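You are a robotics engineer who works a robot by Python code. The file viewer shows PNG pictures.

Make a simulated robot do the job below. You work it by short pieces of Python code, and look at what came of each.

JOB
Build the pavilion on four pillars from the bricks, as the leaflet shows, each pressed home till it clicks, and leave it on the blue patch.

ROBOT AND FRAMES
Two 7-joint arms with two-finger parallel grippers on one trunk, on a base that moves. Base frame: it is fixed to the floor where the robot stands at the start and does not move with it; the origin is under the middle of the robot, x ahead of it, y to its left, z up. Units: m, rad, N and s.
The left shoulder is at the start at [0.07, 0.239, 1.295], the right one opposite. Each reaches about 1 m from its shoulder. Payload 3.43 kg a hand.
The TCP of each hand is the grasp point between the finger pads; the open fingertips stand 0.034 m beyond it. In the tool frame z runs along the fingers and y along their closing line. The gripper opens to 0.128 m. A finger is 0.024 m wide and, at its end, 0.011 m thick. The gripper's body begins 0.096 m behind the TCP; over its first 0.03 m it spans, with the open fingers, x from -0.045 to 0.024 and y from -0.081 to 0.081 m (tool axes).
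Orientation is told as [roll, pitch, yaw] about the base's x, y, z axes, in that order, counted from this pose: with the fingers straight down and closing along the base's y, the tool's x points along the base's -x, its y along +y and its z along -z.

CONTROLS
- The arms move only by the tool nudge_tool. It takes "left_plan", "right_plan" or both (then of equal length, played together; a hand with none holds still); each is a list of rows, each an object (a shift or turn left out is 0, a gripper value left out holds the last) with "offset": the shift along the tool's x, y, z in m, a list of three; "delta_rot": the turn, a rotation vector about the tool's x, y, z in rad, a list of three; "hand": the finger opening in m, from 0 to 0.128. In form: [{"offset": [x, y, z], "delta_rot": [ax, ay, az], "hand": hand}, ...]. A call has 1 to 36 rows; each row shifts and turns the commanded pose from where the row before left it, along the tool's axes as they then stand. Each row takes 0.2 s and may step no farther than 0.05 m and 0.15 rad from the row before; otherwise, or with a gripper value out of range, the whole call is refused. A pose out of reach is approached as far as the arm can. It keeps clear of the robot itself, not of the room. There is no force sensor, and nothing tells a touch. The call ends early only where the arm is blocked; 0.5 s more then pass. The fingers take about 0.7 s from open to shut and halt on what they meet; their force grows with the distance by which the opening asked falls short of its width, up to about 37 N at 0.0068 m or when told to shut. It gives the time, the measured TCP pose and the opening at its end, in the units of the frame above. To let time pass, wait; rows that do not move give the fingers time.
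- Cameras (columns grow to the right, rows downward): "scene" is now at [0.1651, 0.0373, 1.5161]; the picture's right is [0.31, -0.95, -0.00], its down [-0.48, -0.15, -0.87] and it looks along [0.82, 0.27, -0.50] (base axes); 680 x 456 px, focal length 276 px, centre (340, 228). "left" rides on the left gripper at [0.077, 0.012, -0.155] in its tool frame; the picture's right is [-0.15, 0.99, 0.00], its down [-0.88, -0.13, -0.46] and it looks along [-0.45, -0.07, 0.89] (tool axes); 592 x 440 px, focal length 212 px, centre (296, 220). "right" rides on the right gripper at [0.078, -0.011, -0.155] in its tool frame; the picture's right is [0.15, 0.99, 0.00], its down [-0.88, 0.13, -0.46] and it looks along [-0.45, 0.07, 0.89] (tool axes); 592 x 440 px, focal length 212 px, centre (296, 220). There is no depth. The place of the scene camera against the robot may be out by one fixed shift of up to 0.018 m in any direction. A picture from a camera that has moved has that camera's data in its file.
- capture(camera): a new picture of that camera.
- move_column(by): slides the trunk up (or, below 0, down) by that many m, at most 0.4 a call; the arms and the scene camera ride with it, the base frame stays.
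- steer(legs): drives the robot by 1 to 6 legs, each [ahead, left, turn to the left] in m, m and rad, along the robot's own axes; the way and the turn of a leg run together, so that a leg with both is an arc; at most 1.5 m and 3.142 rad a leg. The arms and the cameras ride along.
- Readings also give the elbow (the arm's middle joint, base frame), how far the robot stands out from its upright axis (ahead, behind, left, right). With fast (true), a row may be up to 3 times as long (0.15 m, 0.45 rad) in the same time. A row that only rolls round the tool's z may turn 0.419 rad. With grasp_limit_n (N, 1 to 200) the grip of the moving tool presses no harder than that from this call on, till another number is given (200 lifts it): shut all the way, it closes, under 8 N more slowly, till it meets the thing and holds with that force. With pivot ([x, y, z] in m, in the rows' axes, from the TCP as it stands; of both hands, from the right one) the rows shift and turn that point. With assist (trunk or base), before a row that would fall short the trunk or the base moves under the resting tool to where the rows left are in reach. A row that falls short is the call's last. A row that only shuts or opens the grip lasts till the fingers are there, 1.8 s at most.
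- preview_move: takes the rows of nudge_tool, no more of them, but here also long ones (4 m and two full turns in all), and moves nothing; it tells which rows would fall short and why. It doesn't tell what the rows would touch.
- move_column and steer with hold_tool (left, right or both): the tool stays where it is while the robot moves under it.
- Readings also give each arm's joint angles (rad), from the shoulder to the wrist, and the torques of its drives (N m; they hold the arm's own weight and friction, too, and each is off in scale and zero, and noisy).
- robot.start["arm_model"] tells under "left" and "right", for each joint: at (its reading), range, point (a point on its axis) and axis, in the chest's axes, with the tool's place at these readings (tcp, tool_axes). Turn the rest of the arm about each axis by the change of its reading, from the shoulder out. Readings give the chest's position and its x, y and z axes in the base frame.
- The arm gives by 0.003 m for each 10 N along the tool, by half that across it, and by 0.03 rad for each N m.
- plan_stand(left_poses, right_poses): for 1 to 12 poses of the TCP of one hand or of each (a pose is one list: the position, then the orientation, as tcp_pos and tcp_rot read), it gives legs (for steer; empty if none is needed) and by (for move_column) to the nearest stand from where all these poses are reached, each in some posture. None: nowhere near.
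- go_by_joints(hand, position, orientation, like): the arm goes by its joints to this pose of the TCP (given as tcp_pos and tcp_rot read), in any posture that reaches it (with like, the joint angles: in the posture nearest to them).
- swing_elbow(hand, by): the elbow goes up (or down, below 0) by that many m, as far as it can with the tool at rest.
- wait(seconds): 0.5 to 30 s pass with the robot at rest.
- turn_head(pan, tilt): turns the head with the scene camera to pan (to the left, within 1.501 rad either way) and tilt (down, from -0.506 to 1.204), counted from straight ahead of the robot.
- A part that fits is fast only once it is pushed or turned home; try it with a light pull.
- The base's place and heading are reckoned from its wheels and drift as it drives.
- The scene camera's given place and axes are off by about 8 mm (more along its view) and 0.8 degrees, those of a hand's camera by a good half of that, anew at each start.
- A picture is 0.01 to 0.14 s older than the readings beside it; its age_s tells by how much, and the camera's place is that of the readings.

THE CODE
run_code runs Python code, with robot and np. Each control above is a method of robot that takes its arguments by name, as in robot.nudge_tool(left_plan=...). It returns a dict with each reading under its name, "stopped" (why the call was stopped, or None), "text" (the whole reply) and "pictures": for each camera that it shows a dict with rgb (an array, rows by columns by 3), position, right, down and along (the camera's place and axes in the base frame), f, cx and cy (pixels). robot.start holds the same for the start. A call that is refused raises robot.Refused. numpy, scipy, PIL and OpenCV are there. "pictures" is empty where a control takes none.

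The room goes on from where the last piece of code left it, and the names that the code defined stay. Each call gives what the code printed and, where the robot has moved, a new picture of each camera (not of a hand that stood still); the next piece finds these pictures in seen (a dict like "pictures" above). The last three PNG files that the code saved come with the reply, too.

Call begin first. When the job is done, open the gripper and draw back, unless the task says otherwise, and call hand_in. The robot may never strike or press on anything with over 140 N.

Request:
begin()

```text
The code runs in /workdir/runs/start0.
t: 0.0
left_tcp_pos: [0.4652, 0.3573, 1.1941]
left_tcp_rot: [0.002, -0.002, 0.002]
left_grip_width: 0.1281
left_joint angles: [-0.476, 2.203, 0.55, 2.149, 2.037, -1.264, 0.826]
left_joint torques: [22.34, 15.99, 5.83, -4.44, 0.1, 0.05, 0.02]
left_elbow: [0.2159, 0.5745, 1.5194]
right_tcp_pos: [0.5134, -0.0923, 1.2429]
right_tcp_rot: [0.0, 0.001, 0.001]
right_grip_width: 0.128
right_joint angles: [1.674, 0.456, -1.173, 1.918, -1.321, 1.951, -1.613]
right_joint torques: [27.37, 1.76, 4.94, 1.92, 0.11, -0.08, -0.25]
right_elbow: [0.4652, -0.3996, 1.3479]
trunk travel left (down, up): [-0.775, 0.165]
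robot x, y, heading: [-0.006, 0.0025, 0.003]
stands out: [0.57, 0.299, 0.664, 0.477]
chest position: [0.005, 0.0016, 1.2944]
chest axes: [[1.0, 0.0, -0.0037], [0.0, 1.0, -0.001], [0.0037, 0.001, 1.0]]
head pan, tilt: [0.316, 0.52]
at 0 s; pictures: scene, right, left
```

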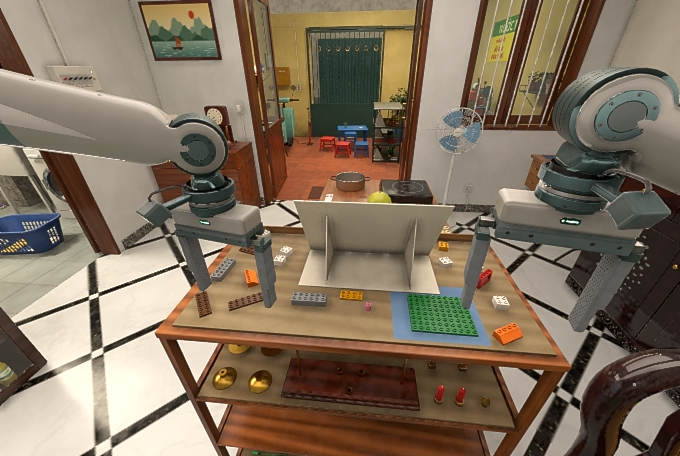

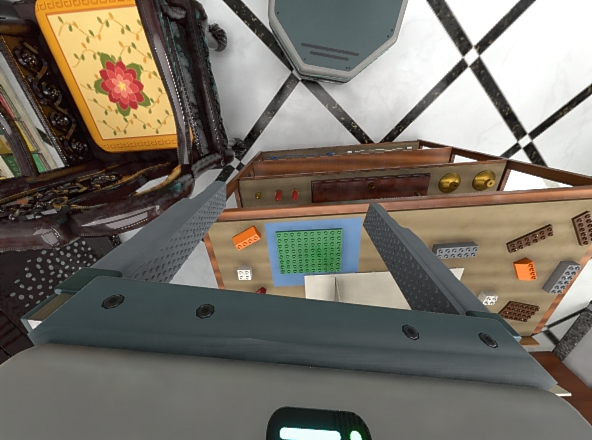

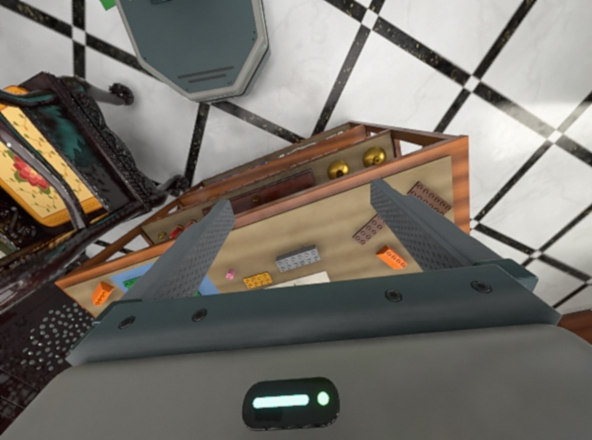

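```python
from PIL import Image
import os, json
print(os.getcwd(), os.listdir('.'))
s=robot.start
for k,v in s.items():
    if k not in('pictures',): print(k, v)
for k,p in s['pictures'].items():
    print(k,{a:b for a,b in p.items() if a!='rgb'})
def zoom(p,box,k,name):
    im=Image.fromarray(p['rgb'] if isinstance(p,dict) else p).crop(box); im=im.resize((int(im.width*k),int(im.height*k)),Image.LANCZOS); im.save(name)
zoom(s['pictures']['scene'],(140,160,600,400),3,'a.png')
```

```text
/workdir/runs/start0 ['now.json', '.link', '.new', '.mark', '.shown', 'printed.txt', 'pics']
stopped None
text t: 0.0
left_tcp_pos: [0.4652, 0.3573, 1.1941]
left_tcp_rot: [0.002, -0.002, 0.002]
left_grip_width: 0.1281
left_joint angles: [-0.476, 2.203, 0.55, 2.149, 2.037, -1.264, 0.826]
left_joint torques: [22.34, 15.99, 5.83, -4.44, 0.1, 0.05, 0.02]
left_elbow: [0.2159, 0.5745, 1.5194]
right_tcp_pos: [0.5134, -0.0923, 1.2429]
right_tcp_rot: [0.0, 0.001, 0.001]
right_grip_width: 0.128
right_joint angles: [1.674, 0.456, -1.173, 1.918, -1.321, 1.951, -1.613]
right_joint torques: [27.37, 1.76, 4.94, 1.92, 0.11, -0.08, -0.25]
right_elbow: [0.4652, -0.3996, 1.3479]
trunk travel left (down, up): [-0.775, 0.165]
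robot x, y, heading: [-0.006, 0.0025, 0.003]
stands out: [0.57, 0.299, 0.664, 0.477]
chest position: [0.005, 0.0016, 1.2944]
chest axes: [[1.0, 0.0, -0.0037], [0.0, 1.0, -0.001], [0.0037, 0.001, 1.0]]
head pan, tilt: [0.316, 0.52]
t 0.0
left_tcp_pos [0.4652, 0.3573, 1.1941]
left_tcp_rot [0.002, -0.002, 0.002]
left_grip_width 0.1281
left_joint angles [-0.476, 2.203, 0.55, 2.149, 2.037, -1.264, 0.826]
left_joint torques [22.34, 15.99, 5.83, -4.44, 0.1, 0.05, 0.02]
left_elbow [0.2159, 0.5745, 1.5194]
right_tcp_pos [0.5134, -0.0923, 1.2429]
right_tcp_rot [0.0, 0.001, 0.001]
right_grip_width 0.128
right_joint angles [1.674, 0.456, -1.173, 1.918, -1.321, 1.951, -1.613]
right_joint torques [27.37, 1.76, 4.94, 1.92, 0.11, -0.08, -0.25]
right_elbow [0.4652, -0.3996, 1.3479]
trunk travel left (down, up) [-0.775, 0.165]
robot x, y, heading [-0.006, 0.0025, 0.003]
stands out [0.57, 0.299, 0.664, 0.477]
chest position [0.005, 0.0016, 1.2944]
chest axes [[1.0, 0.0, -0.0037], [0.0, 1.0, -0.001], [0.0037, 0.001, 1.0]]
head pan, tilt [0.316, 0.52]
arm_model {'left': {'at': [-0.47613, 2.20313, 0.54995, 2.14867, 2.03715, -1.26379, 0.82502], 'range': [[-1.15192, 2.96706], [-0.40143, 2.56563], [-2.56563, 2.56563], [0.03491, 2.51327], [-2.86234, 2.86234], [-2.00713, 2.00713], [-3.00197, 3.00197]], 'point': [[0.0652, 0.162, 0.0008], [0.0652, 0.2382, 0.0008], [0.0998, 0.3418, 0.0686], [0.2115, 0.5734, 0.2262], [0.3058, 0.5147, 0.2082], [0.4545, 0.3547, 0.1399], [0.4549, 0.3547, 0.0849]], 'axis': [[0.0, -1.0, -0.001], [0.8904, 0.0004, -0.4551], [-0.269, -0.8061, -0.5271], [0.1525, 0.5047, -0.8497], [-0.6497, 0.6991, 0.2987], [-0.7338, -0.6794, -0.006], [-0.0069, -0.0013, 1.0]], 'slides': [False, False, False, False, False, False, False], 'tcp': [0.4561, 0.355, -0.0961], 'tool_axes': [[-1.0, -0.0011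, -0.0069], [-0.0012, 1.0, 0.0013], [0.0069, 0.0013, -1.0]]}, 'right': {'at': [1.67377, 0.45623, -1.17216, 1.91794, -1.32034, 1.95041, -1.61286], 'range': [[-1.15192, 2.96706], [-0.40143, 2.56563], [-2.56563, 2.56563], [0.03491, 2.51327], [-2.86234, 2.86234], [-2.00713, 2.00713], [-3.00197, 3.00197]], 'point': [[0.0653, -0.1646, 0.0004], [0.0653, -0.2407, 0.0004], [0.18, -0.2973, 0.0126], [0.4595, -0.4025, 0.0551], [0.4949, -0.3069, 0.1029], [0.5034, -0.0946, 0.188], [0.5038, -0.0946, 0.133]], 'axis': [[0.0, -1.0, -0.001], [0.1064, 0.001, -0.9943], [0.8926, -0.4407, 0.095], [-0.268, -0.3493, 0.8979], [0.0372, 0.9275, 0.3719], [-0.9991, 0.0424, -0.0057], [0.0058, 0.0012, -1.0]], 'slides': [False, False, False, False, False, False, False], 'tcp': [0.5048, -0.0944, -0.048], 'tool_axes': [[-1.0, 0.0003, -0.0058], [0.0003, 1.0, 0.0012], [0.0058, 0.0012, -1.0]]}}
scene {'position': array([0.1651, 0.0373, 1.5161]), 'right': array([ 3.103e-01, -9.506e-01, -2.000e-04]), 'down': array([-0.4752, -0.1549, -0.8661]), 'along': array([ 0.8233,  0.2688, -0.4998]), 'f': 275.5, 'cx': 340.0, 'cy': 228.0, 'age_s': 0.086}
right {'position': array([ 0.4372, -0.1027,  1.3987]), 'right': array([-0.1461,  0.9893, -0.0011]), 'down': array([0.8812, 0.1306, 0.4545]), 'along': array([ 0.4497,  0.0654, -0.8908]), 'f': 212.2, 'cx': 296.0, 'cy': 220.0, 'age_s': 0.092}
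left {'position': array([0.3884, 0.3688, 1.3484]), 'right': array([ 1.466e-01,  9.892e-01, -9.000e-04]), 'down': array([ 0.8806, -0.13  ,  0.4557]), 'along': array([ 0.4507, -0.0676, -0.8901]), 'f': 212.2, 'cx': 296.0, 'cy': 220.0, 'age_s': 0.081}
at 0 s; pictures: a.png
```

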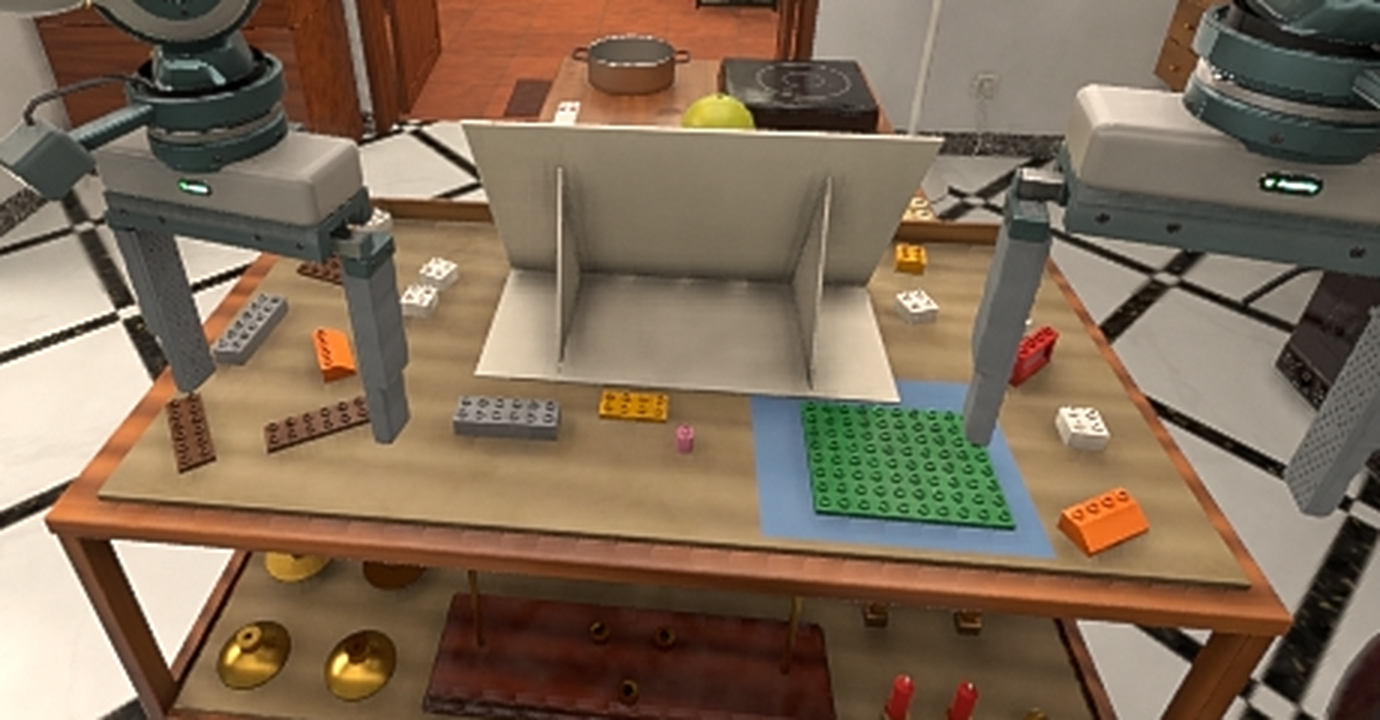

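```python
import numpy as np, cv2
from scipy.spatial.transform import Rotation as Rot
np.set_printoptions(precision=4,suppress=True,linewidth=160)
def ray(p,u,v):
    d=p['along']+p['right']*(u-p['cx'])/p['f']+p['down']*(v-p['cy'])/p['f']
    return np.array(p['position'],float),d/np.linalg.norm(d)
def tri(*obs):
    A=np.zeros((3,3));b=np.zeros(3);rs=[]
    for p,u,v in obs:
        o,d=ray(p,u,v);M=np.eye(3)-np.outer(d,d);A+=M;b+=M@o;rs.append((o,M))
    x=np.linalg.solve(A,b)
    return x,max(np.linalg.norm(M@(x-o)) for o,M in rs)
def onz(p,u,v,z):
    o,d=ray(p,u,v);return o+d*(z-o[2])/d[2]
def proj(p,X):
    d=np.asarray(X,float)-p['position'];z=d@p['along']
    return np.stack([p['cx']+p['f']*(d@p['right'])/z,p['cy']+p['f']*(d@p['down'])/z],-1)
P=s['pictures'];S,R_,L_=P['scene'],P['right'],P['left']
for a,b in [((478,336),(275,231)),((411,331),(342,228)),((407,293),(341,271))]:
    print(tri((S,*a),(R_,*b)))
print('pink',tri((S,368,306),(L_,230,274)))
print('grey',tri((S,309,297),(L_,298,259),(R_,456,251)))
print('tablecorner', tri((S,156,334),(L_,468,136)), tri((S,570,369),(L_,55,280)))
```

```text
(array([ 0.6658, -0.1223,  0.9958]), np.float64(0.010512080076139007))
(array([0.6381, 0.0217, 0.9919]), np.float64(0.010520939712210194))
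(array([0.7383, 0.0421, 1.0133]), np.float64(0.008683565494476622))
pink (array([0.7411, 0.1405, 0.9176]), np.float64(0.0019164405550298794))
grey (array([0.683 , 0.3191, 0.9636]), np.float64(0.020400328115982053))
tablecorner (array([0.494 , 0.7043, 0.8726]), np.float64(0.013866504821247011)) (array([ 0.7037, -0.3518,  0.9052]), np.float64(0.0037184579788489295))
at 0 s; pictures: none, as the robot has not moved
```

```python
ims=[]
for pan,tilt in [(1.3,0.6),(-0.9,0.6),(0.3,1.1)]:
    robot.turn_head(pan=pan,tilt=tilt)
    c=robot.capture(camera='scene')
    ims.append(c['pictures']['scene'])
    Image.fromarray(c['pictures']['scene']['rgb']).save(f'h{len(ims)}.png')
print(c['text'])
robot.turn_head(pan=0.3,tilt=0.55)
```

```text
taken
at 7 s; pictures: scene, h1.png, h2.png, h3.png
```

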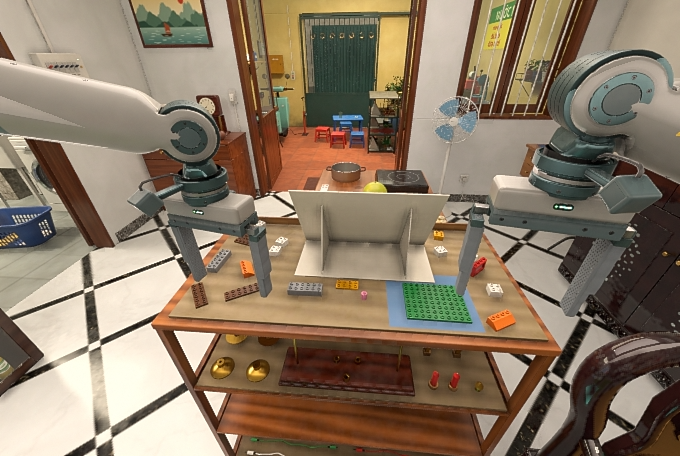

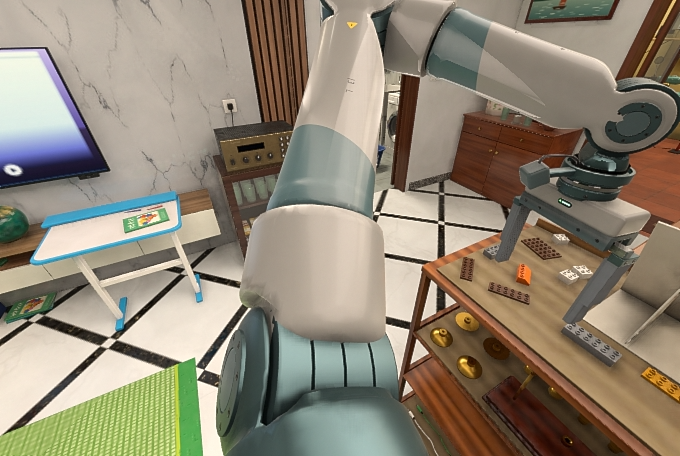

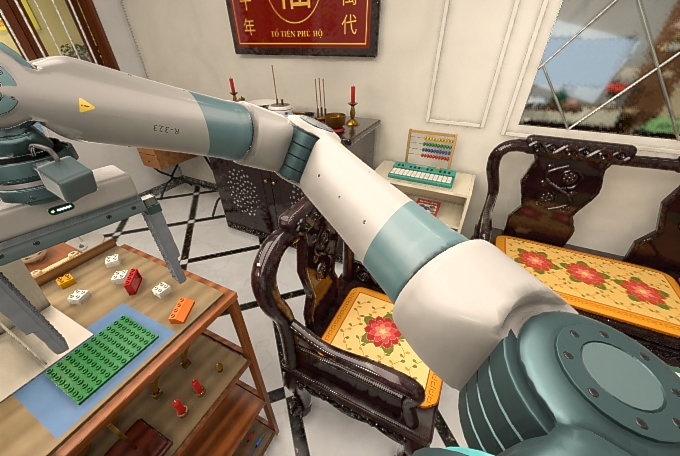

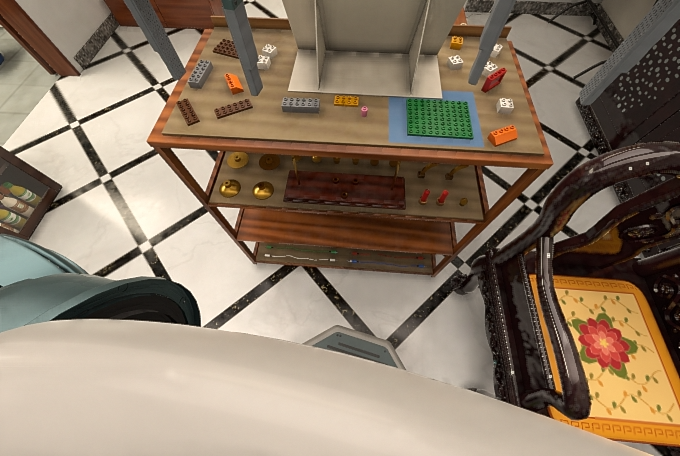

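```python
from PIL import ImageDraw
def zg(p,box,k,name,step=10):
    im=Image.fromarray(p['rgb'] if isinstance(p,dict) else p).crop(box); im=im.resize((int(im.width*k),int(im.height*k)),Image.BICUBIC)
    d=ImageDraw.Draw(im)
    for u in range((box[0]//step+1)*step,box[2],step):
        x=(u-box[0]+.5)*k; d.line([(x,0),(x,6)],fill=(255,255,0)); 
        if u%(2*step)==0: d.text((x-8,7),str(u),fill=(255,255,0))
    for v in range((box[1]//step+1)*step,box[3],step):
        y=(v-box[1]+.5)*k; d.line([(0,y),(6,y)],fill=(255,255,0)); 
        if v%(2*step)==0: d.text((8,y-5),str(v),fill=(255,255,0))
    im.save(name)
zg(R_,(190,180,592,370),3.5,'a.png')
zg(L_,(40,110,500,320),3,'b.png')
zg(S,(140,180,600,380),3,'c.png')
```

```text
at 7 s; pictures: a.png, b.png, c.png
```

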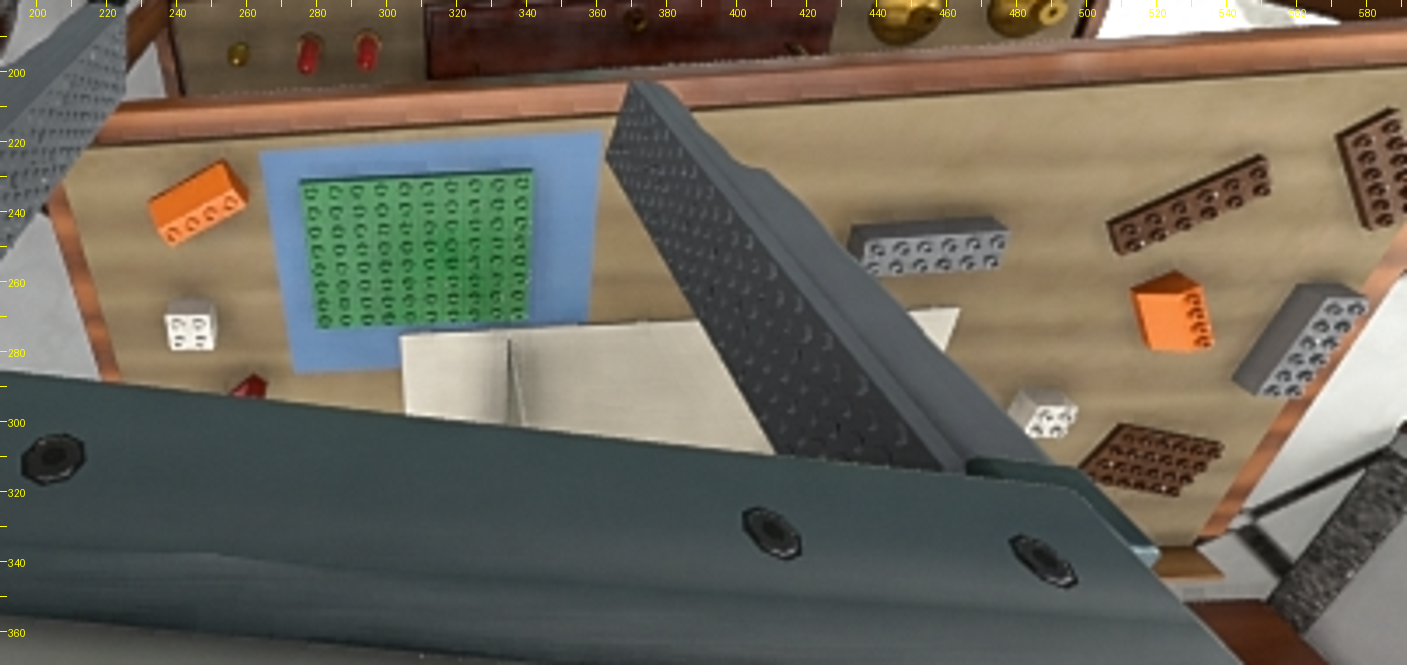

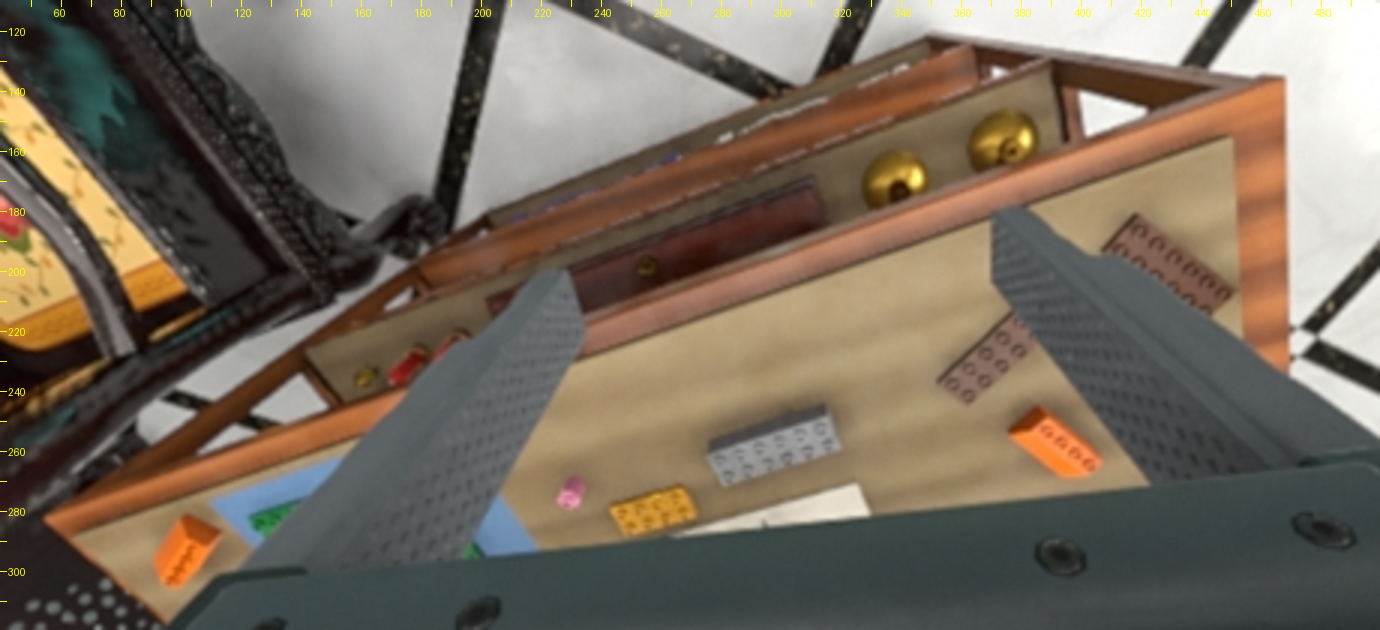

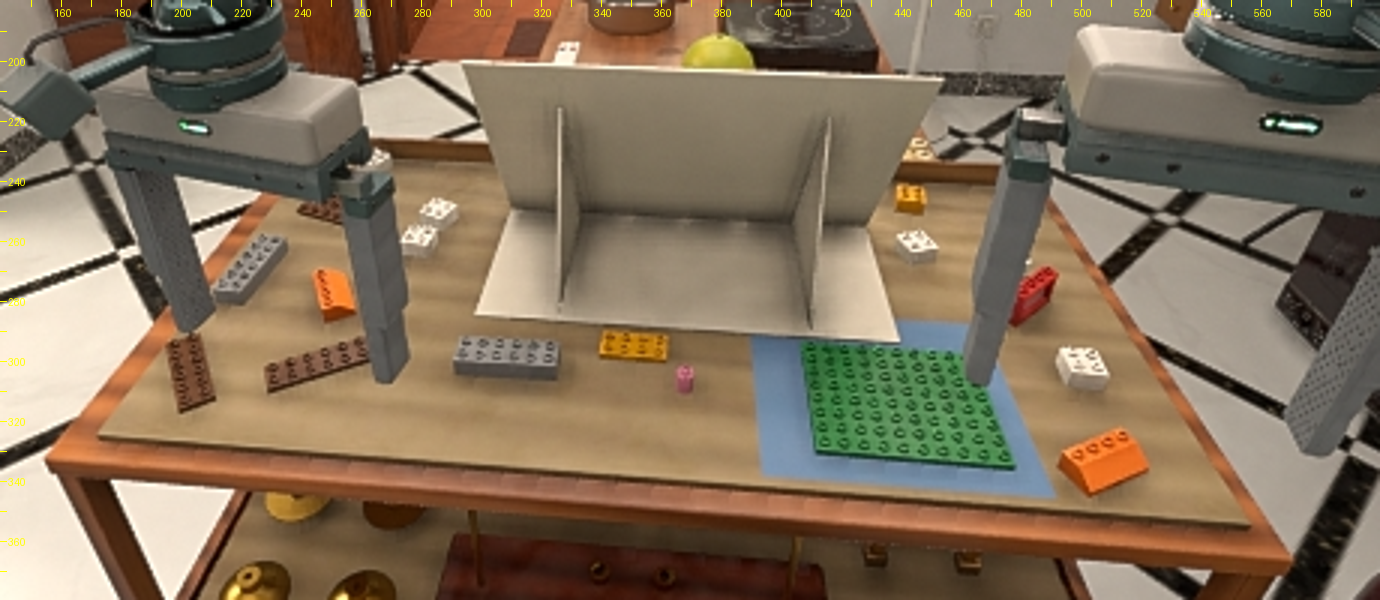

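```python
print('tbl FL',tri((S,155.5,332.5),(L_,467.5,135)))
print('mat FL',tri((S,172.3,325),(L_,450,155)))
print('tbl FR',tri((S,570,367),(L_,54.5,283)))
print('blue FR',tri((S,491,345),(L_,109.5,276),(R_,263.5,223)), tri((L_,109.5,276),(R_,263.5,223)))
print('blue FL',tri((S,393,336.5),(R_,361,217)))
print('stand FL',tri((S,297.5,284.5),(R_,463.5,267.5),(L_,325,271)),tri((R_,463.5,267.5),(L_,325,271)))
print('stand FR',tri((S,439,293),(R_,303.5,275.5)))
print('grey',tri((R_,473,241.5),(L_,314,245)))
for z in (0.92,0.95):
  for n,(u,v) in dict(FL=(155.5,332.5),FR=(570,367),BL=(237,234),BR=(483,242),sl=(309,249),sr=(428,255)).items(): print(z,n,onz(S,u,v,z))
```

```text
tbl FL (array([0.4876, 0.6896, 0.8919]), np.float64(0.013148622810353916))
mat FL (array([0.5247, 0.669 , 0.8857]), np.float64(0.01151395166452497))
tbl FR (array([ 0.7089, -0.3526,  0.9085]), np.float64(0.0019209275855506633))
blue FR (array([ 0.6882, -0.1581,  0.9383]), np.float64(0.015383245377495058)) (array([ 0.6849, -0.1465,  0.9413]), np.float64(0.002588628540128091))
blue FL (array([0.6098, 0.0581, 0.9887]), np.float64(0.008119893785047313))
stand FL (array([0.7357, 0.3781, 0.9511]), np.float64(0.01832462944708742)) (array([0.7338, 0.3873, 0.9554]), np.float64(0.001459121666753431))
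stand FR (array([ 0.7736, -0.0388,  1.0039]), np.float64(0.007802004467343574))
grey (array([0.6546, 0.3693, 0.9566]), np.float64(0.0005879541751784845))
0.92 FL [0.4784 0.6467 0.92  ]
0.92 FR [ 0.7012 -0.3463  0.92  ]
0.92 BL [0.9662 0.7509 0.92  ]
0.92 BR [ 1.2174 -0.2175  0.92  ]
0.92 sl [0.9575 0.4208 0.92  ]
0.92 sr [ 1.058  -0.0137  0.92  ]
0.95 FL [0.4626 0.616  0.95  ]
0.95 FR [ 0.6742 -0.327   0.95  ]
0.95 BL [0.9259 0.715  0.95  ]
0.95 BR [ 1.1645 -0.2047  0.95  ]
0.95 sl [0.9177 0.4015 0.95  ]
0.95 sr [ 1.013  -0.0111  0.95  ]
at 7 s; pictures: none, as the robot has not moved
```

```python
h3=ims[2]
for n,(u,v) in dict(foot=(462,288),tleg_r=(434,272),tleg_l=(256,265),basefront=(338,327),base2=(393,341)).items(): print(n,onz(h3,u,v,0.0),onz(h3,u,v,0.2))
for n,(u,v) in dict(foot=(222,38),leg=(236,170),b1=(300,76),b2=(348,80),b3=(397,40),b4=(270,22)).items(): print('R',n,onz(R_,u,v,0.0),onz(R_,u,v,0.2))
for n,(u,v) in dict(foot=(125,93),foot2=(185,182),b1=(200,100),b2=(246,93),b3=(268,50)).items(): print('L',n,onz(L_,u,v,0.0),onz(L_,u,v,0.2))
for n,(u,v) in dict(seat1=(480,260),seat2=(497,400),arm=(545,240),arm2=(575,410)).items(): print(n,onz(h3,u,v,0.45),onz(h3,u,v,0.7))
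```

```text
foot [ 0.681  -0.4876  0.    ] [ 0.6052 -0.4175  0.2   ]
tleg_r [ 0.7256 -0.3315  0.    ] [ 0.6437 -0.2828  0.2   ]
tleg_l [0.4742 0.6195 0.    ] [0.4268 0.5378 0.2   ]
basefront [0.2968 0.0867 0.    ] [0.2737 0.0781 0.2   ]
base2 [ 0.3143 -0.191   0.    ] [ 0.2888 -0.1615  0.2   ]
R foot [ 0.1585 -0.5305  0.    ] [ 0.1983 -0.4694  0.2   ]
R leg [ 0.8345 -0.4464  0.    ] [ 0.7777 -0.3972  0.2   ]
R b1 [ 0.261 -0.108  0.   ] [ 0.2862 -0.1073  0.2   ]
R b2 [0.2405 0.1576 0.    ] [0.2686 0.1204 0.2   ]
R b3 [0.0348 0.3634 0.    ] [0.0924 0.2967 0.2   ]
R b4 [ 0.0599 -0.2917  0.    ] [ 0.1139 -0.2647  0.2   ]
L foot [ 0.1628 -0.5443  0.    ] [ 0.1962 -0.4089  0.2   ]
L foot2 [ 0.6887 -0.4111 -0.    ] [ 0.6442 -0.2954  0.2   ]
L b1 [ 0.2549 -0.1502  0.    ] [ 0.2747 -0.0732  0.2   ]
L b2 [0.2598 0.1103 0.    ] [0.2789 0.1486 0.2   ]
L b3 [0.0939 0.2678 0.    ] [0.1376 0.2828 0.2   ]
seat1 [ 0.6421 -0.3851  0.45  ] [ 0.5148 -0.2837  0.7   ]
seat2 [ 0.185  -0.4709  0.45  ] [ 0.1709 -0.3483  0.7   ]
arm [ 0.806  -0.6279  0.45  ] [ 0.638  -0.4664  0.7   ]
arm2 [ 0.2288 -0.7015  0.45  ] [ 0.2038 -0.5218  0.7   ]
at 7 s; pictures: none, as the robot has not moved
```

```python
r=robot.steer(legs=[[0,0,0.217],[0.19,0,0]])
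print(r['text'])
r=robot.turn_head(pan=0.0,tilt=0.75)
```

```text
t: 10.3
left_tcp_pos: [0.5641, 0.4906, 1.1929]
left_tcp_rot: [-0.002, 0.003, 0.217]
left_grip_width: 0.1281
left_joint angles: [-0.48, 2.204, 0.55, 2.145, 2.039, -1.264, 0.822]
left_joint torques: [23.13, 15.57, 5.77, -4.1, 0.12, -0.04, 0.07]
left_elbow: [0.2746, 0.6511, 1.5156]
right_tcp_pos: [0.7099, 0.0632, 1.2421]
right_tcp_rot: [-0.001, 0.004, 0.216]
right_grip_width: 0.128
right_joint angles: [1.674, 0.456, -1.173, 1.915, -1.319, 1.951, -1.614]
right_joint torques: [28.81, 1.3, 5.12, 2.33, 0.17, -0.07, -0.2]
right_elbow: [0.726, -0.2492, 1.3477]
trunk travel left (down, up): [-0.775, 0.165]
robot x, y, heading: [0.1855, 0.0423, 0.22]
stands out: [0.572, 0.299, 0.664, 0.476]
chest position: [0.191, 0.0435, 1.2947]
chest axes: [[0.9764, 0.2159, -0.0048], [-0.2159, 0.9764, -0.001], [0.0045, 0.002, 1.0]]
head pan, tilt: [0.3, 0.552]
at 12 s; pictures: scene, right, left
```

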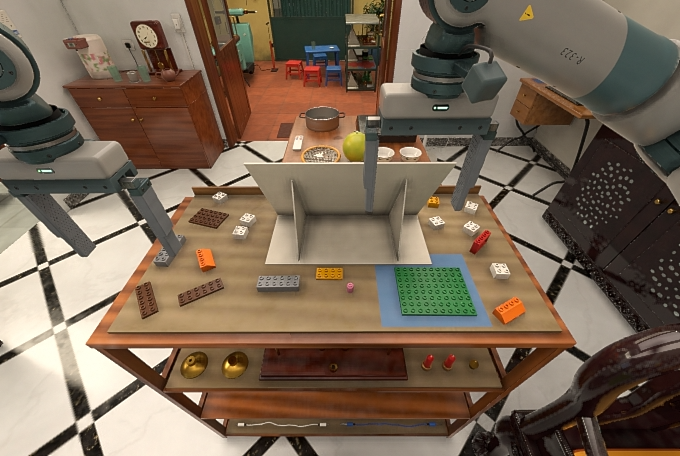

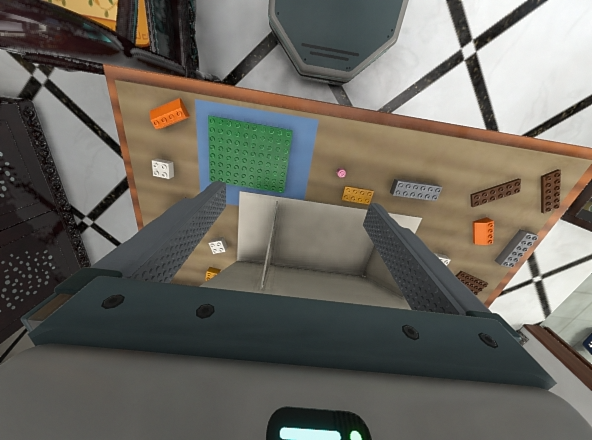

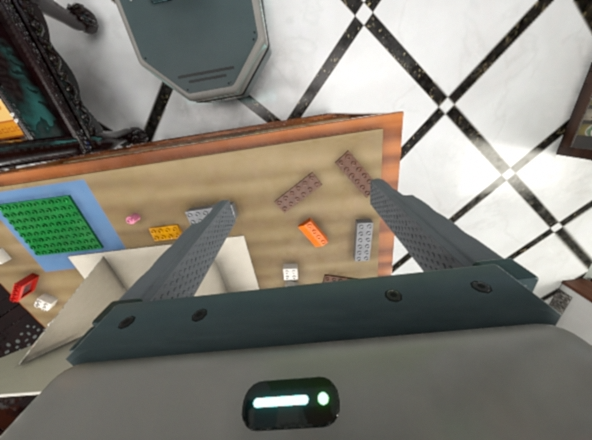

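```python
TH=0.22; O=np.array([0.1855,0.0423,0.0])
RW=Rot.from_euler('z',TH).as_matrix()
R0=np.diag([-1.,1,-1])
def W(p):
    if p.get('W'): return p
    q=dict(p); q['position']=RW.T@(np.array(p['position'])-O)
    for k in('right','down','along'): q[k]=RW.T@np.array(p[k])
    q['W']=True; return q
def Rw(yaw=0,pitch=0,roll=0): return Rot.from_euler('xyz',[roll,pitch,yaw]).as_matrix()@R0
def eul(R): return Rot.from_matrix(R@R0).as_euler('xyz')
ST={}
def upd(r):
    if 'left_tcp_pos' in r or 'right_tcp_pos' in r:
        for k,v in r.items():
            if k!='pictures': ST[k]=v
    return r
def pose(h):
    p=RW.T@(np.array(ST[h+'_tcp_pos'])-O); R=RW.T@Rot.from_euler('xyz',ST[h+'_tcp_rot']).as_matrix()@R0
    return p,R
def toB(p,R):
    return list(map(float,RW@np.asarray(p)+O)), list(map(float,Rot.from_matrix(RW@R@R0).as_euler('xyz')))
upd(r)
S1=W(seen['scene']);R1=W(seen['right']);L1=W(seen['left']);S0=W(S)
print(pose('left'),pose('right'))
print('top L',tri((S0,294,200),(S1,244,163)),'top R',tri((S0,454,205.5),(S1,453,163)))
print('base FL',tri((S1,264,261),(L1,245,236),(R1,421,217)),'FR',tri((S1,431,263),(L1,69,256),(R1,240,191)))
print('tbl FL',tri((S1,86,345),(L1,403,112)),'FR',tri((S1,576,345),(R1,103,64)))
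print('pink',tri((L1,133,218),(R1,341,173)),tri((S1,350,286),(R1,341,173)))
print('orange',tri((L1,313,233),(R1,484,232)))
print(r.keys())
zg(S1,(80,140,600,360),2.7,'a.png')
```

```text
(array([0.4668, 0.3553, 1.1919]), array([[-1.   ,  0.003, -0.001],
       [ 0.003,  1.   , -0.002],
       [ 0.001, -0.002, -1.   ]])) (array([ 0.5132, -0.0935,  1.2427]), array([[-1.   , -0.   , -0.003],
       [ 0.   ,  1.   , -0.002],
       [ 0.003, -0.002, -1.   ]]))
top L (array([0.6472, 0.1889, 1.2096]), np.float64(0.0004877280123509199)) top R (array([ 0.6598, -0.234 ,  1.2044]), np.float64(0.0022637980471268623))
base FL (array([0.6171, 0.2097, 0.943 ]), np.float64(0.01550297850052463)) FR (array([ 0.6136, -0.2212,  0.9371]), np.float64(0.014820437364992518))
tbl FL (array([0.4247, 0.5687, 0.881 ]), np.float64(0.006342709385650611)) FR (array([ 0.4087, -0.48  ,  0.9208]), np.float64(0.009989377372992587))
pink (array([0.5344, 0.0038, 0.9564]), np.float64(0.0021557171554259535)) (array([ 0.5235, -0.0134,  0.9819]), np.float64(0.012779398291830762))
orange (array([0.6207, 0.3682, 0.9636]), np.float64(0.0023938969835844504))
dict_keys(['stopped', 'text', 't', 'left_tcp_pos', 'left_tcp_rot', 'left_grip_width', 'left_joint angles', 'left_joint torques', 'left_elbow', 'right_tcp_pos', 'right_tcp_rot', 'right_grip_width', 'right_joint angles', 'right_joint torques', 'right_elbow', 'trunk travel left (down, up)', 'robot x, y, heading', 'stands out', 'chest position', 'chest axes', 'head pan, tilt', 'pictures'])
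at 12 s; pictures: a.png
```

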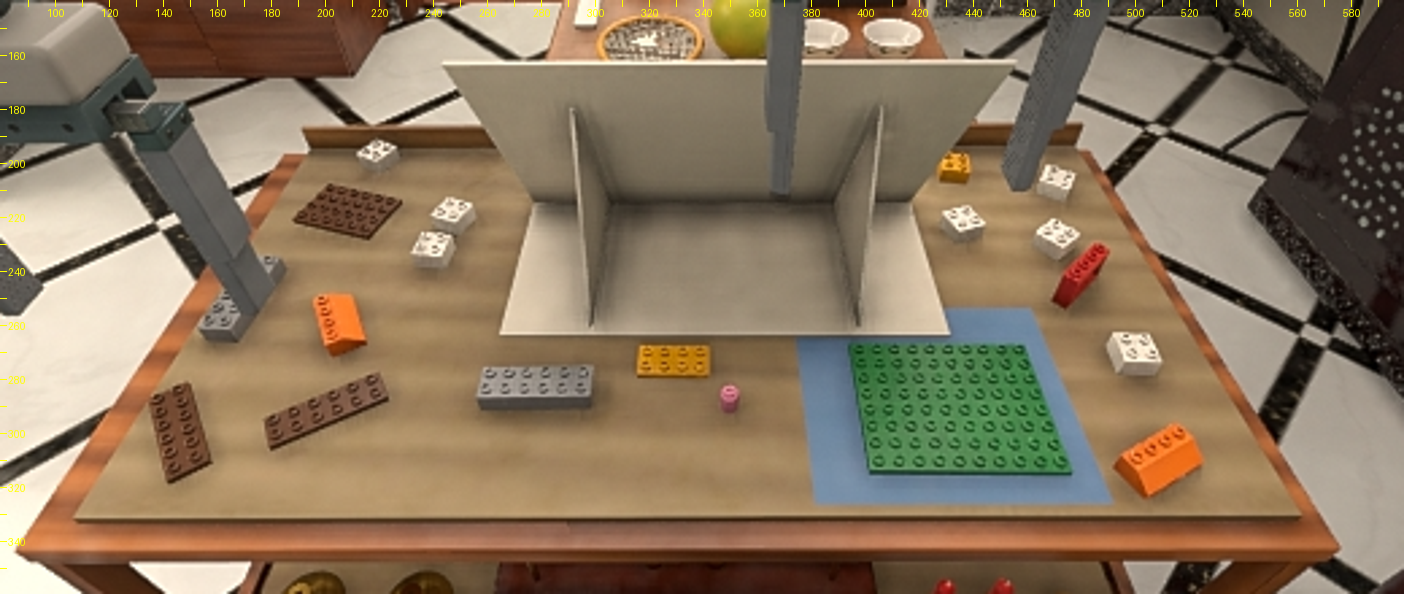

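```python
import time
print('cab',onz(S0,45,357,0),onz(S0,0,400,0),onz(S0,0,310,0.5))
print('door',onz(S0,118,252,0),'chest',onz(S1,118,168,0),onz(S1,213,168,0),'altar',onz(S1,545,213,0),onz(S1,680,315,0))
h1=W(ims[0]); print('desk',onz(h1,200,300,0),onz(h1,120,330,0),'amp',onz(h1,245,255,0))
print('tbl2 pot',tri((S0,350,180),(S1,322,116)),'pomelo',tri((S0,379,198),(S1,355,146)))
robot.move_column(by=0.12)
r=upd(robot.turn_head(pan=0.75,tilt=0.6))
```

```text
cab [0.8618 1.8861 0.    ] [0.6112 1.8672 0.    ] [0.7791 1.7397 0.5   ]
door [1.9349 2.3211 0.    ] chest [ 2.6507  2.275  -0.    ] [2.6503 1.2993 0.    ] altar [ 1.9296 -1.7283  0.    ] [ 0.9921 -2.0178  0.    ]
desk [-0.3374  1.7006  0.    ] [-0.8061  1.6792  0.    ] amp [0.048 2.045 0.   ]
tbl2 pot (array([2.3221, 0.1345, 0.6576]), np.float64(6.940684947367484e-05)) pomelo (array([ 0.9842, -0.0542,  1.0775]), np.float64(0.0036137745001381914))
at 15 s; pictures: scene, right, left
```

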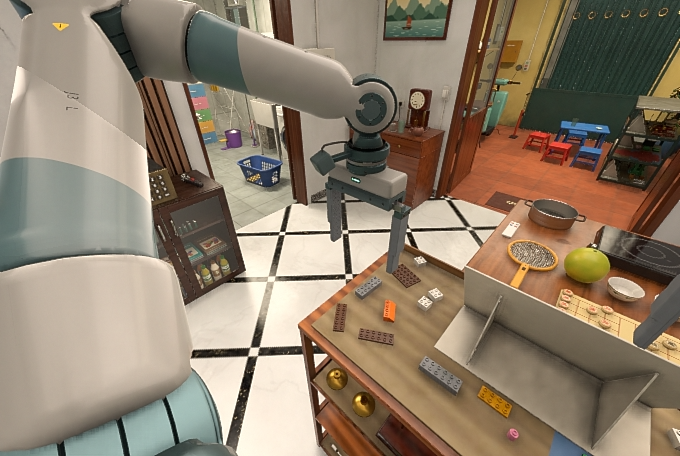

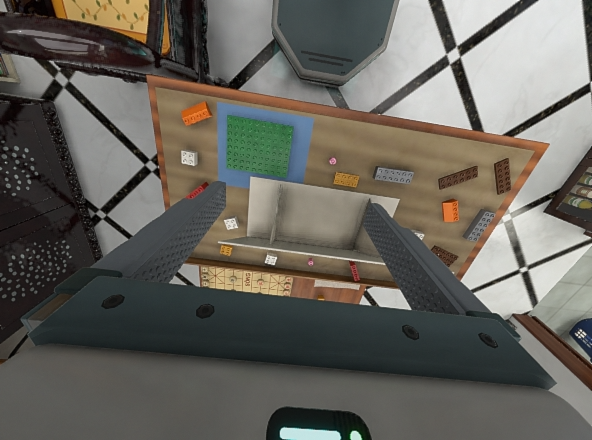

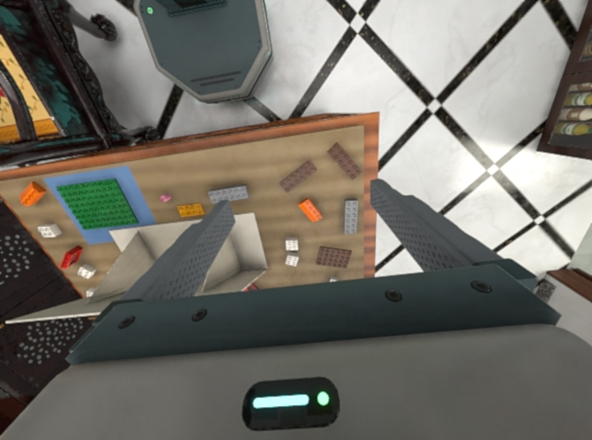

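```python
S2=W(seen['scene'])
print('tbl2 corner',tri((S2,522,199),(S1,297,114)))
r=upd(robot.steer(legs=[[-0.06,0,0],[0,1.05,0],[0.7,0,0],[0,0,-1.0]]))
print(r['text'])
r=upd(robot.turn_head(pan=0.0,tilt=0.75))
```

```text
tbl2 corner (array([2.143 , 0.2965, 0.744 ]), np.float64(0.004888816937329013))
t: 28.2
left_tcp_pos: [1.1619, 1.1431, 1.3137]
left_tcp_rot: [-0.002, 0.001, -0.774]
left_grip_width: 0.1281
left_joint angles: [-0.48, 2.204, 0.552, 2.147, 2.037, -1.264, 0.826]
left_joint torques: [22.52, 15.75, 5.81, -4.39, 0.08, 0.05, 0.03]
left_elbow: [1.1391, 1.4726, 1.6396]
right_tcp_pos: [0.8815, 0.7882, 1.3629]
right_tcp_rot: [-0.001, 0.003, -0.778]
right_grip_width: 0.128
right_joint angles: [1.674, 0.457, -1.173, 1.918, -1.321, 1.95, -1.613]
right_joint torques: [27.14, -0.07, 4.59, 1.68, 0.09, 0.01, -0.3]
right_elbow: [0.6271, 0.6031, 1.4694]
trunk travel left (down, up): [-0.895, 0.045]
robot x, y, heading: [0.5769, 1.2177, -0.779]
stands out: [0.571, 0.299, 0.663, 0.478]
chest position: [0.5825, 1.2119, 1.4145]
chest axes: [[0.7136, -0.7006, -0.0039], [0.7006, 0.7136, -0.0001], [0.0028, -0.0027, 1.0]]
head pan, tilt: [0.75, 0.599]
at 30 s; pictures: scene, right, left
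```

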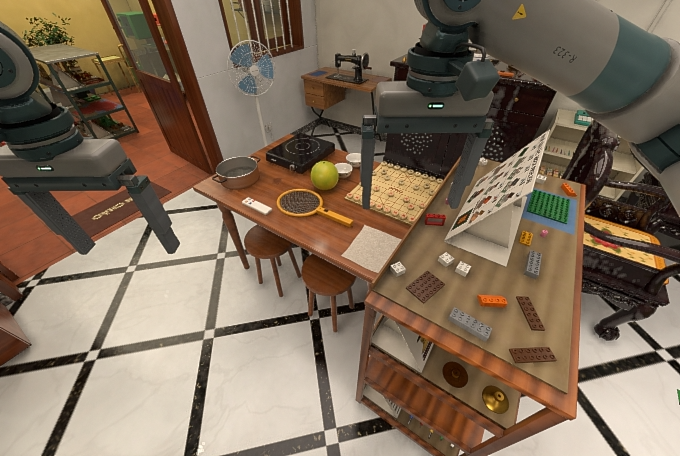

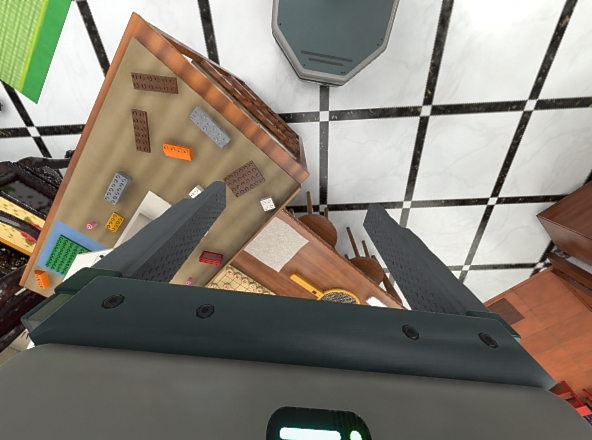

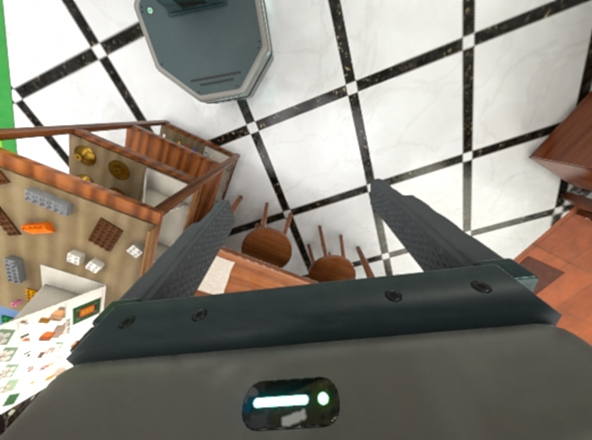

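```python
S3=W(seen['scene']);L3=W(seen['left'])
print([onz(S3,u,v,0) for u,v in [(336,331),(281,295),(247,268),(357,400),(311,316)]])
print([onz(L3,u,v,0) for u,v in [(322,226),(266,204),(238,155),(531,155)]])
def base_w():
    x,y,h=ST['robot x, y, heading']; p=RW.T@(np.array([x,y,0])-O); return p[0],p[1],h-TH
def drive_to(x,y,h=None):
    bx,by,bh=base_w(); legs=[]
    d=Rot.from_euler('z',-bh).apply([x-bx,y-by,0])
    legs.append([float(d[0]),float(d[1]),0])
    if h is not None and abs(h-bh)>1e-3: legs.append([0,0,float(h-bh)])
    r=upd(robot.steer(legs=legs)); print(r['stopped'],base_w()); return r
print(base_w())
drive_to(1.2,1.06,-1.75)
r=upd(robot.turn_head(pan=-0.1,tilt=0.65))
```

```text
[array([1.1795, 0.2714, 0.    ]), array([1.6331, 0.2618, 0.    ]), array([1.9999, 0.224 , 0.    ]), array([0.8848, 0.5208, 0.    ]), array([1.3682, 0.2748, 0.    ])]
[array([1.68  , 0.2878, 0.    ]), array([1.2114, 0.2802, 0.    ]), array([0.9133, 0.5355, 0.    ]), array([2.7035, 1.3521, 0.    ])]
(np.float64(0.6384733606372527), np.float64(1.0616547874693414), -0.999)
None (np.float64(1.2065561732288408), np.float64(1.058403935576288), -1.7429999999999999)
at 36 s; pictures: scene, right, left
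```

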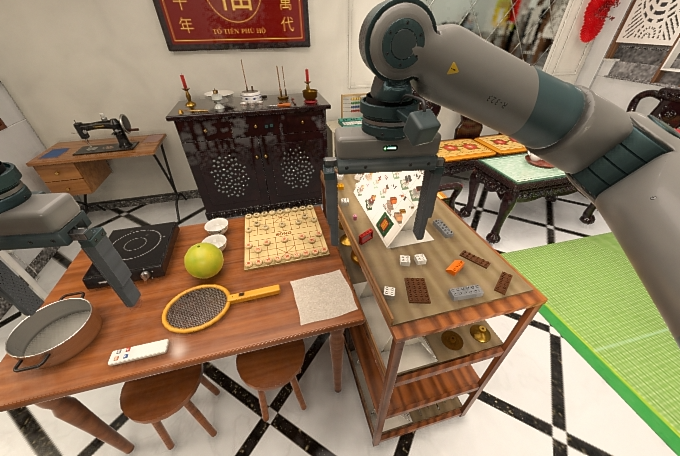

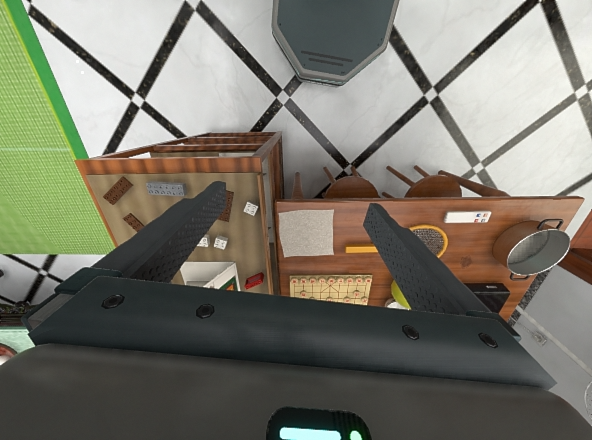

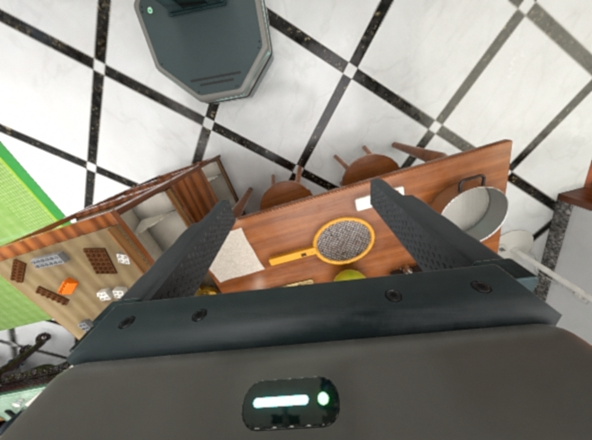

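```python
drive_to(1.36,0.72)
CMD={}
def rows_to(p0,Ra,p1,Rb,step=0.03,astep=0.12,n=None):
    p0=np.asarray(p0,float);p1=np.asarray(p1,float)
    rv=Rot.from_matrix(Ra.T@Rb).as_rotvec()
    if n is None: n=max(1,int(np.ceil(max(np.linalg.norm(p1-p0)/step,np.linalg.norm(rv)/astep)-1e-9)))
    rows=[];Rc=Ra.copy()
    for i in range(n):
        rows.append({'offset':list(map(float,Rc.T@(p1-p0)/n)),'delta_rot':list(map(float,rv/n))})
        Rc=Rc@Rot.from_rotvec(rv/n).as_matrix()
    return rows
AM=s['arm_model']
def fk(h,q):
    m=AM[h];T=np.eye(4);pts=[];axs=[]
    for i in range(7):
        a=np.array(m['axis'][i]);a/=np.linalg.norm(a);c=np.array(m['point'][i])
        pts.append(T[:3,:3]@c+T[:3,3]);axs.append(T[:3,:3]@a)
        Ri=Rot.from_rotvec(a*(q[i]-m['at'][i])).as_matrix();Ti=np.eye(4);Ti[:3,:3]=Ri;Ti[:3,3]=c-Ri@c;T=T@Ti
    p=T[:3,:3]@np.array(m['tcp'])+T[:3,3];R=T[:3,:3]@np.array(m['tool_axes']).T
    C=RW.T@np.array(ST['chest axes']).T;c0=RW.T@(np.array(ST['chest position'])-O)
    return C@p+c0,C@R,np.array(pts)@C.T+c0,np.array(axs)@C.T
for h in('left','right'):
    f=fk(h,ST[h+'_joint angles']);print(f[0],pose(h)[0]);print(f[2])
CAMP={'left':np.array([0.077,0.012,-0.155]),'right':np.array([0.078,-0.011,-0.155])}
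def mkR(z,x):
    z=np.array(z,float);z/=np.linalg.norm(z);x=np.array(x,float);x-=z*(x@z);x/=np.linalg.norm(x);return np.stack([x,np.cross(z,x),z],1)
from scipy.optimize import least_squares
def ik(h,p,R,q0=None,wq=0.01):
    q0=np.array(ST[h+'_joint angles'] if q0 is None else q0);rg=np.array(AM[h]['range'])
    def f(q):
        a,b,_,_=fk(h,q);return np.r_[(a-p)*3,Rot.from_matrix(b@R.T).as_rotvec(),wq*(q-q0)]
    r=least_squares(f,np.clip(q0,rg[:,0]+.051,rg[:,1]-.051),bounds=(rg[:,0]+.05,rg[:,1]-.05));return r.x,np.linalg.norm(r.fun[:6])
for up in(1,-1):
    Rt=mkR([-0.88,0,-0.47],[0,0,up]); cam=np.array([1.0,-0.015,1.22])+Rt[:,0]*0.06
    pt=cam-Rt@CAMP['right'];print(pt,ik('right',pt,Rt))
    print(robot.preview_move(right_plan=rows_to(*pose('right'),pt,Rt,n=30))['text'])
```

```text
None (np.float64(1.3619983479750204), np.float64(0.7165421063087047), -1.751)
[1.6294 0.2003 1.3146] [1.6296 0.1948 1.3116]
[[1.5086 0.619  1.4143]
 [1.5836 0.6056 1.4142]
 [1.6795 0.5527 1.4816]
 [1.8878 0.4006 1.6379]
 [1.8134 0.3182 1.6194]
 [1.6297 0.2004 1.5506]
 [1.6296 0.2003 1.4956]]
[1.1783 0.2313 1.3622] [1.1786 0.2269 1.3616]
[[1.1871 0.6764 1.4144]
 [1.1122 0.6898 1.4145]
 [1.0363 0.5868 1.4261]
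 [0.8836 0.3298 1.4668]
 [0.9714 0.2776 1.514 ]
 [1.179  0.2307 1.5982]
 [1.1788 0.2308 1.5432]]
[ 0.8718 -0.004   1.1311] (array([ 1.7618,  0.236 , -2.5156,  1.7011, -2.0443,  1.6675, -2.952 ]), np.float64(0.6762609765606326))
right hand would fall short: row 16, 17, 18, 19, 20, 21, 22, 23, 24, 25, 26, 27, 28, 29, 30 (row 16: joint 6, 7 at its end (1 is at the shoulder); short by 0.013 m and 0.052 rad; another posture of the arm reaches the last pose; with assist the robot looks for a place from which the rows are in reach)
[ 0.8548 -0.026   1.1629] (array([ 1.5003,  0.2223, -1.9326,  0.7993, -2.332 ,  1.7326, -1.1078]), np.float64(0.0003977255022469335))
every row is in reach
at 39 s; pictures: scene, right, left
```

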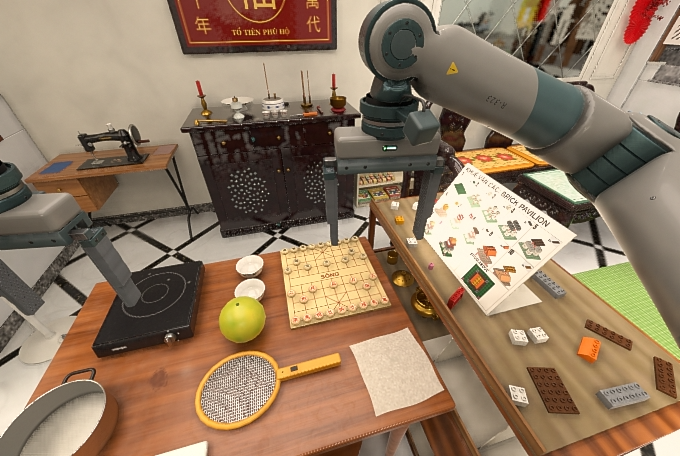

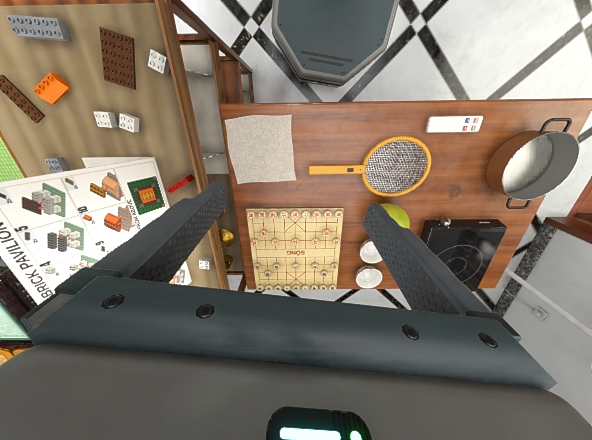

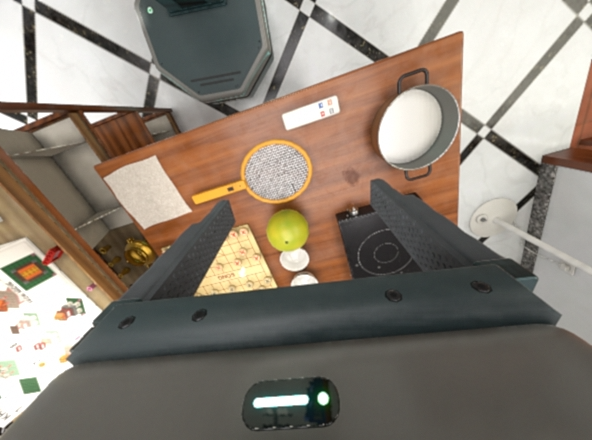

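```python
def mv(h,p=None,R=None,hand=None,step=0.03,astep=0.12,n=None,extra=0,**kw):
    p0,Ra=CMD.get(h) or pose(h)
    p=p0 if p is None else np.asarray(p,float); R=Ra if R is None else R
    rows=rows_to(p0,Ra,p,R,step,astep,n)
    if hand is not None:
        for x in rows: x['hand']=float(hand)
    rows+= [{'offset':[0,0,0]} for _ in range(extra)]
    for i in range(0,len(rows),36):
        r=upd(robot.nudge_tool(**{h+'_plan':rows[i:i+36]},**kw))
        if r['stopped']:
            print('STOPPED',r['stopped']);CMD[h]=None;return r
    CMD[h]=None
    return r
def err(h,p,R):
    a,b=pose(h);return (a-p)*1000,Rot.from_matrix(b@R.T).as_rotvec()*1000
def cap(c): return W(robot.capture(camera=c)['pictures'][c])
r=mv('right',pt,Rt);print(r['text']);print(err('right',pt,Rt))
A=cap('right');Image.fromarray(A['rgb'][::-1,::-1]).resize((1480,1100),Image.LANCZOS).save('a.png')
```

```text
t: 43.7
left_tcp_pos: [1.7322, 0.5885, 1.3131]
left_tcp_rot: [-0.001, 0.002, -1.526]
left_grip_width: 0.1281
left_joint angles: [-0.476, 2.203, 0.552, 2.149, 2.039, -1.265, 0.824]
left_joint torques: [22.54, 16.18, 5.86, -4.37, 0.08, 0.06, 0.03]
left_elbow: [1.9411, 0.8482, 1.6384]
right_tcp_pos: [1.0249, 0.2054, 1.165]
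right_tcp_rot: [0.006, -1.079, -2.925]
right_grip_width: 0.128
right_joint angles: [1.564, 0.22, -2.084, 0.85, -2.189, 1.698, -1.044]
right_joint torques: [36.73, 1.52, 2.85, -0.24, -0.53, 0.38, -0.34]
right_elbow: [1.0723, 0.5315, 1.3951]
right joints allow a turn about the tool's z of: [4.189, -1.92]
trunk travel left (down, up): [-0.895, 0.045]
robot x, y, heading: [1.3583, 1.0388, -1.531]
stands out: [0.901, 0.299, 0.664, 0.414]
chest position: [1.3577, 1.0335, 1.4151]
chest axes: [[0.0429, -0.9991, -0.0041], [0.9991, 0.0429, -0.0009], [0.0011, -0.0041, 1.0]]
head pan, tilt: [-0.098, 0.649]
(array([-0.0368,  1.9869,  2.1444]), array([-2.8321, -1.2445,  1.8833]))
at 44 s; pictures: scene, right, a.png
```

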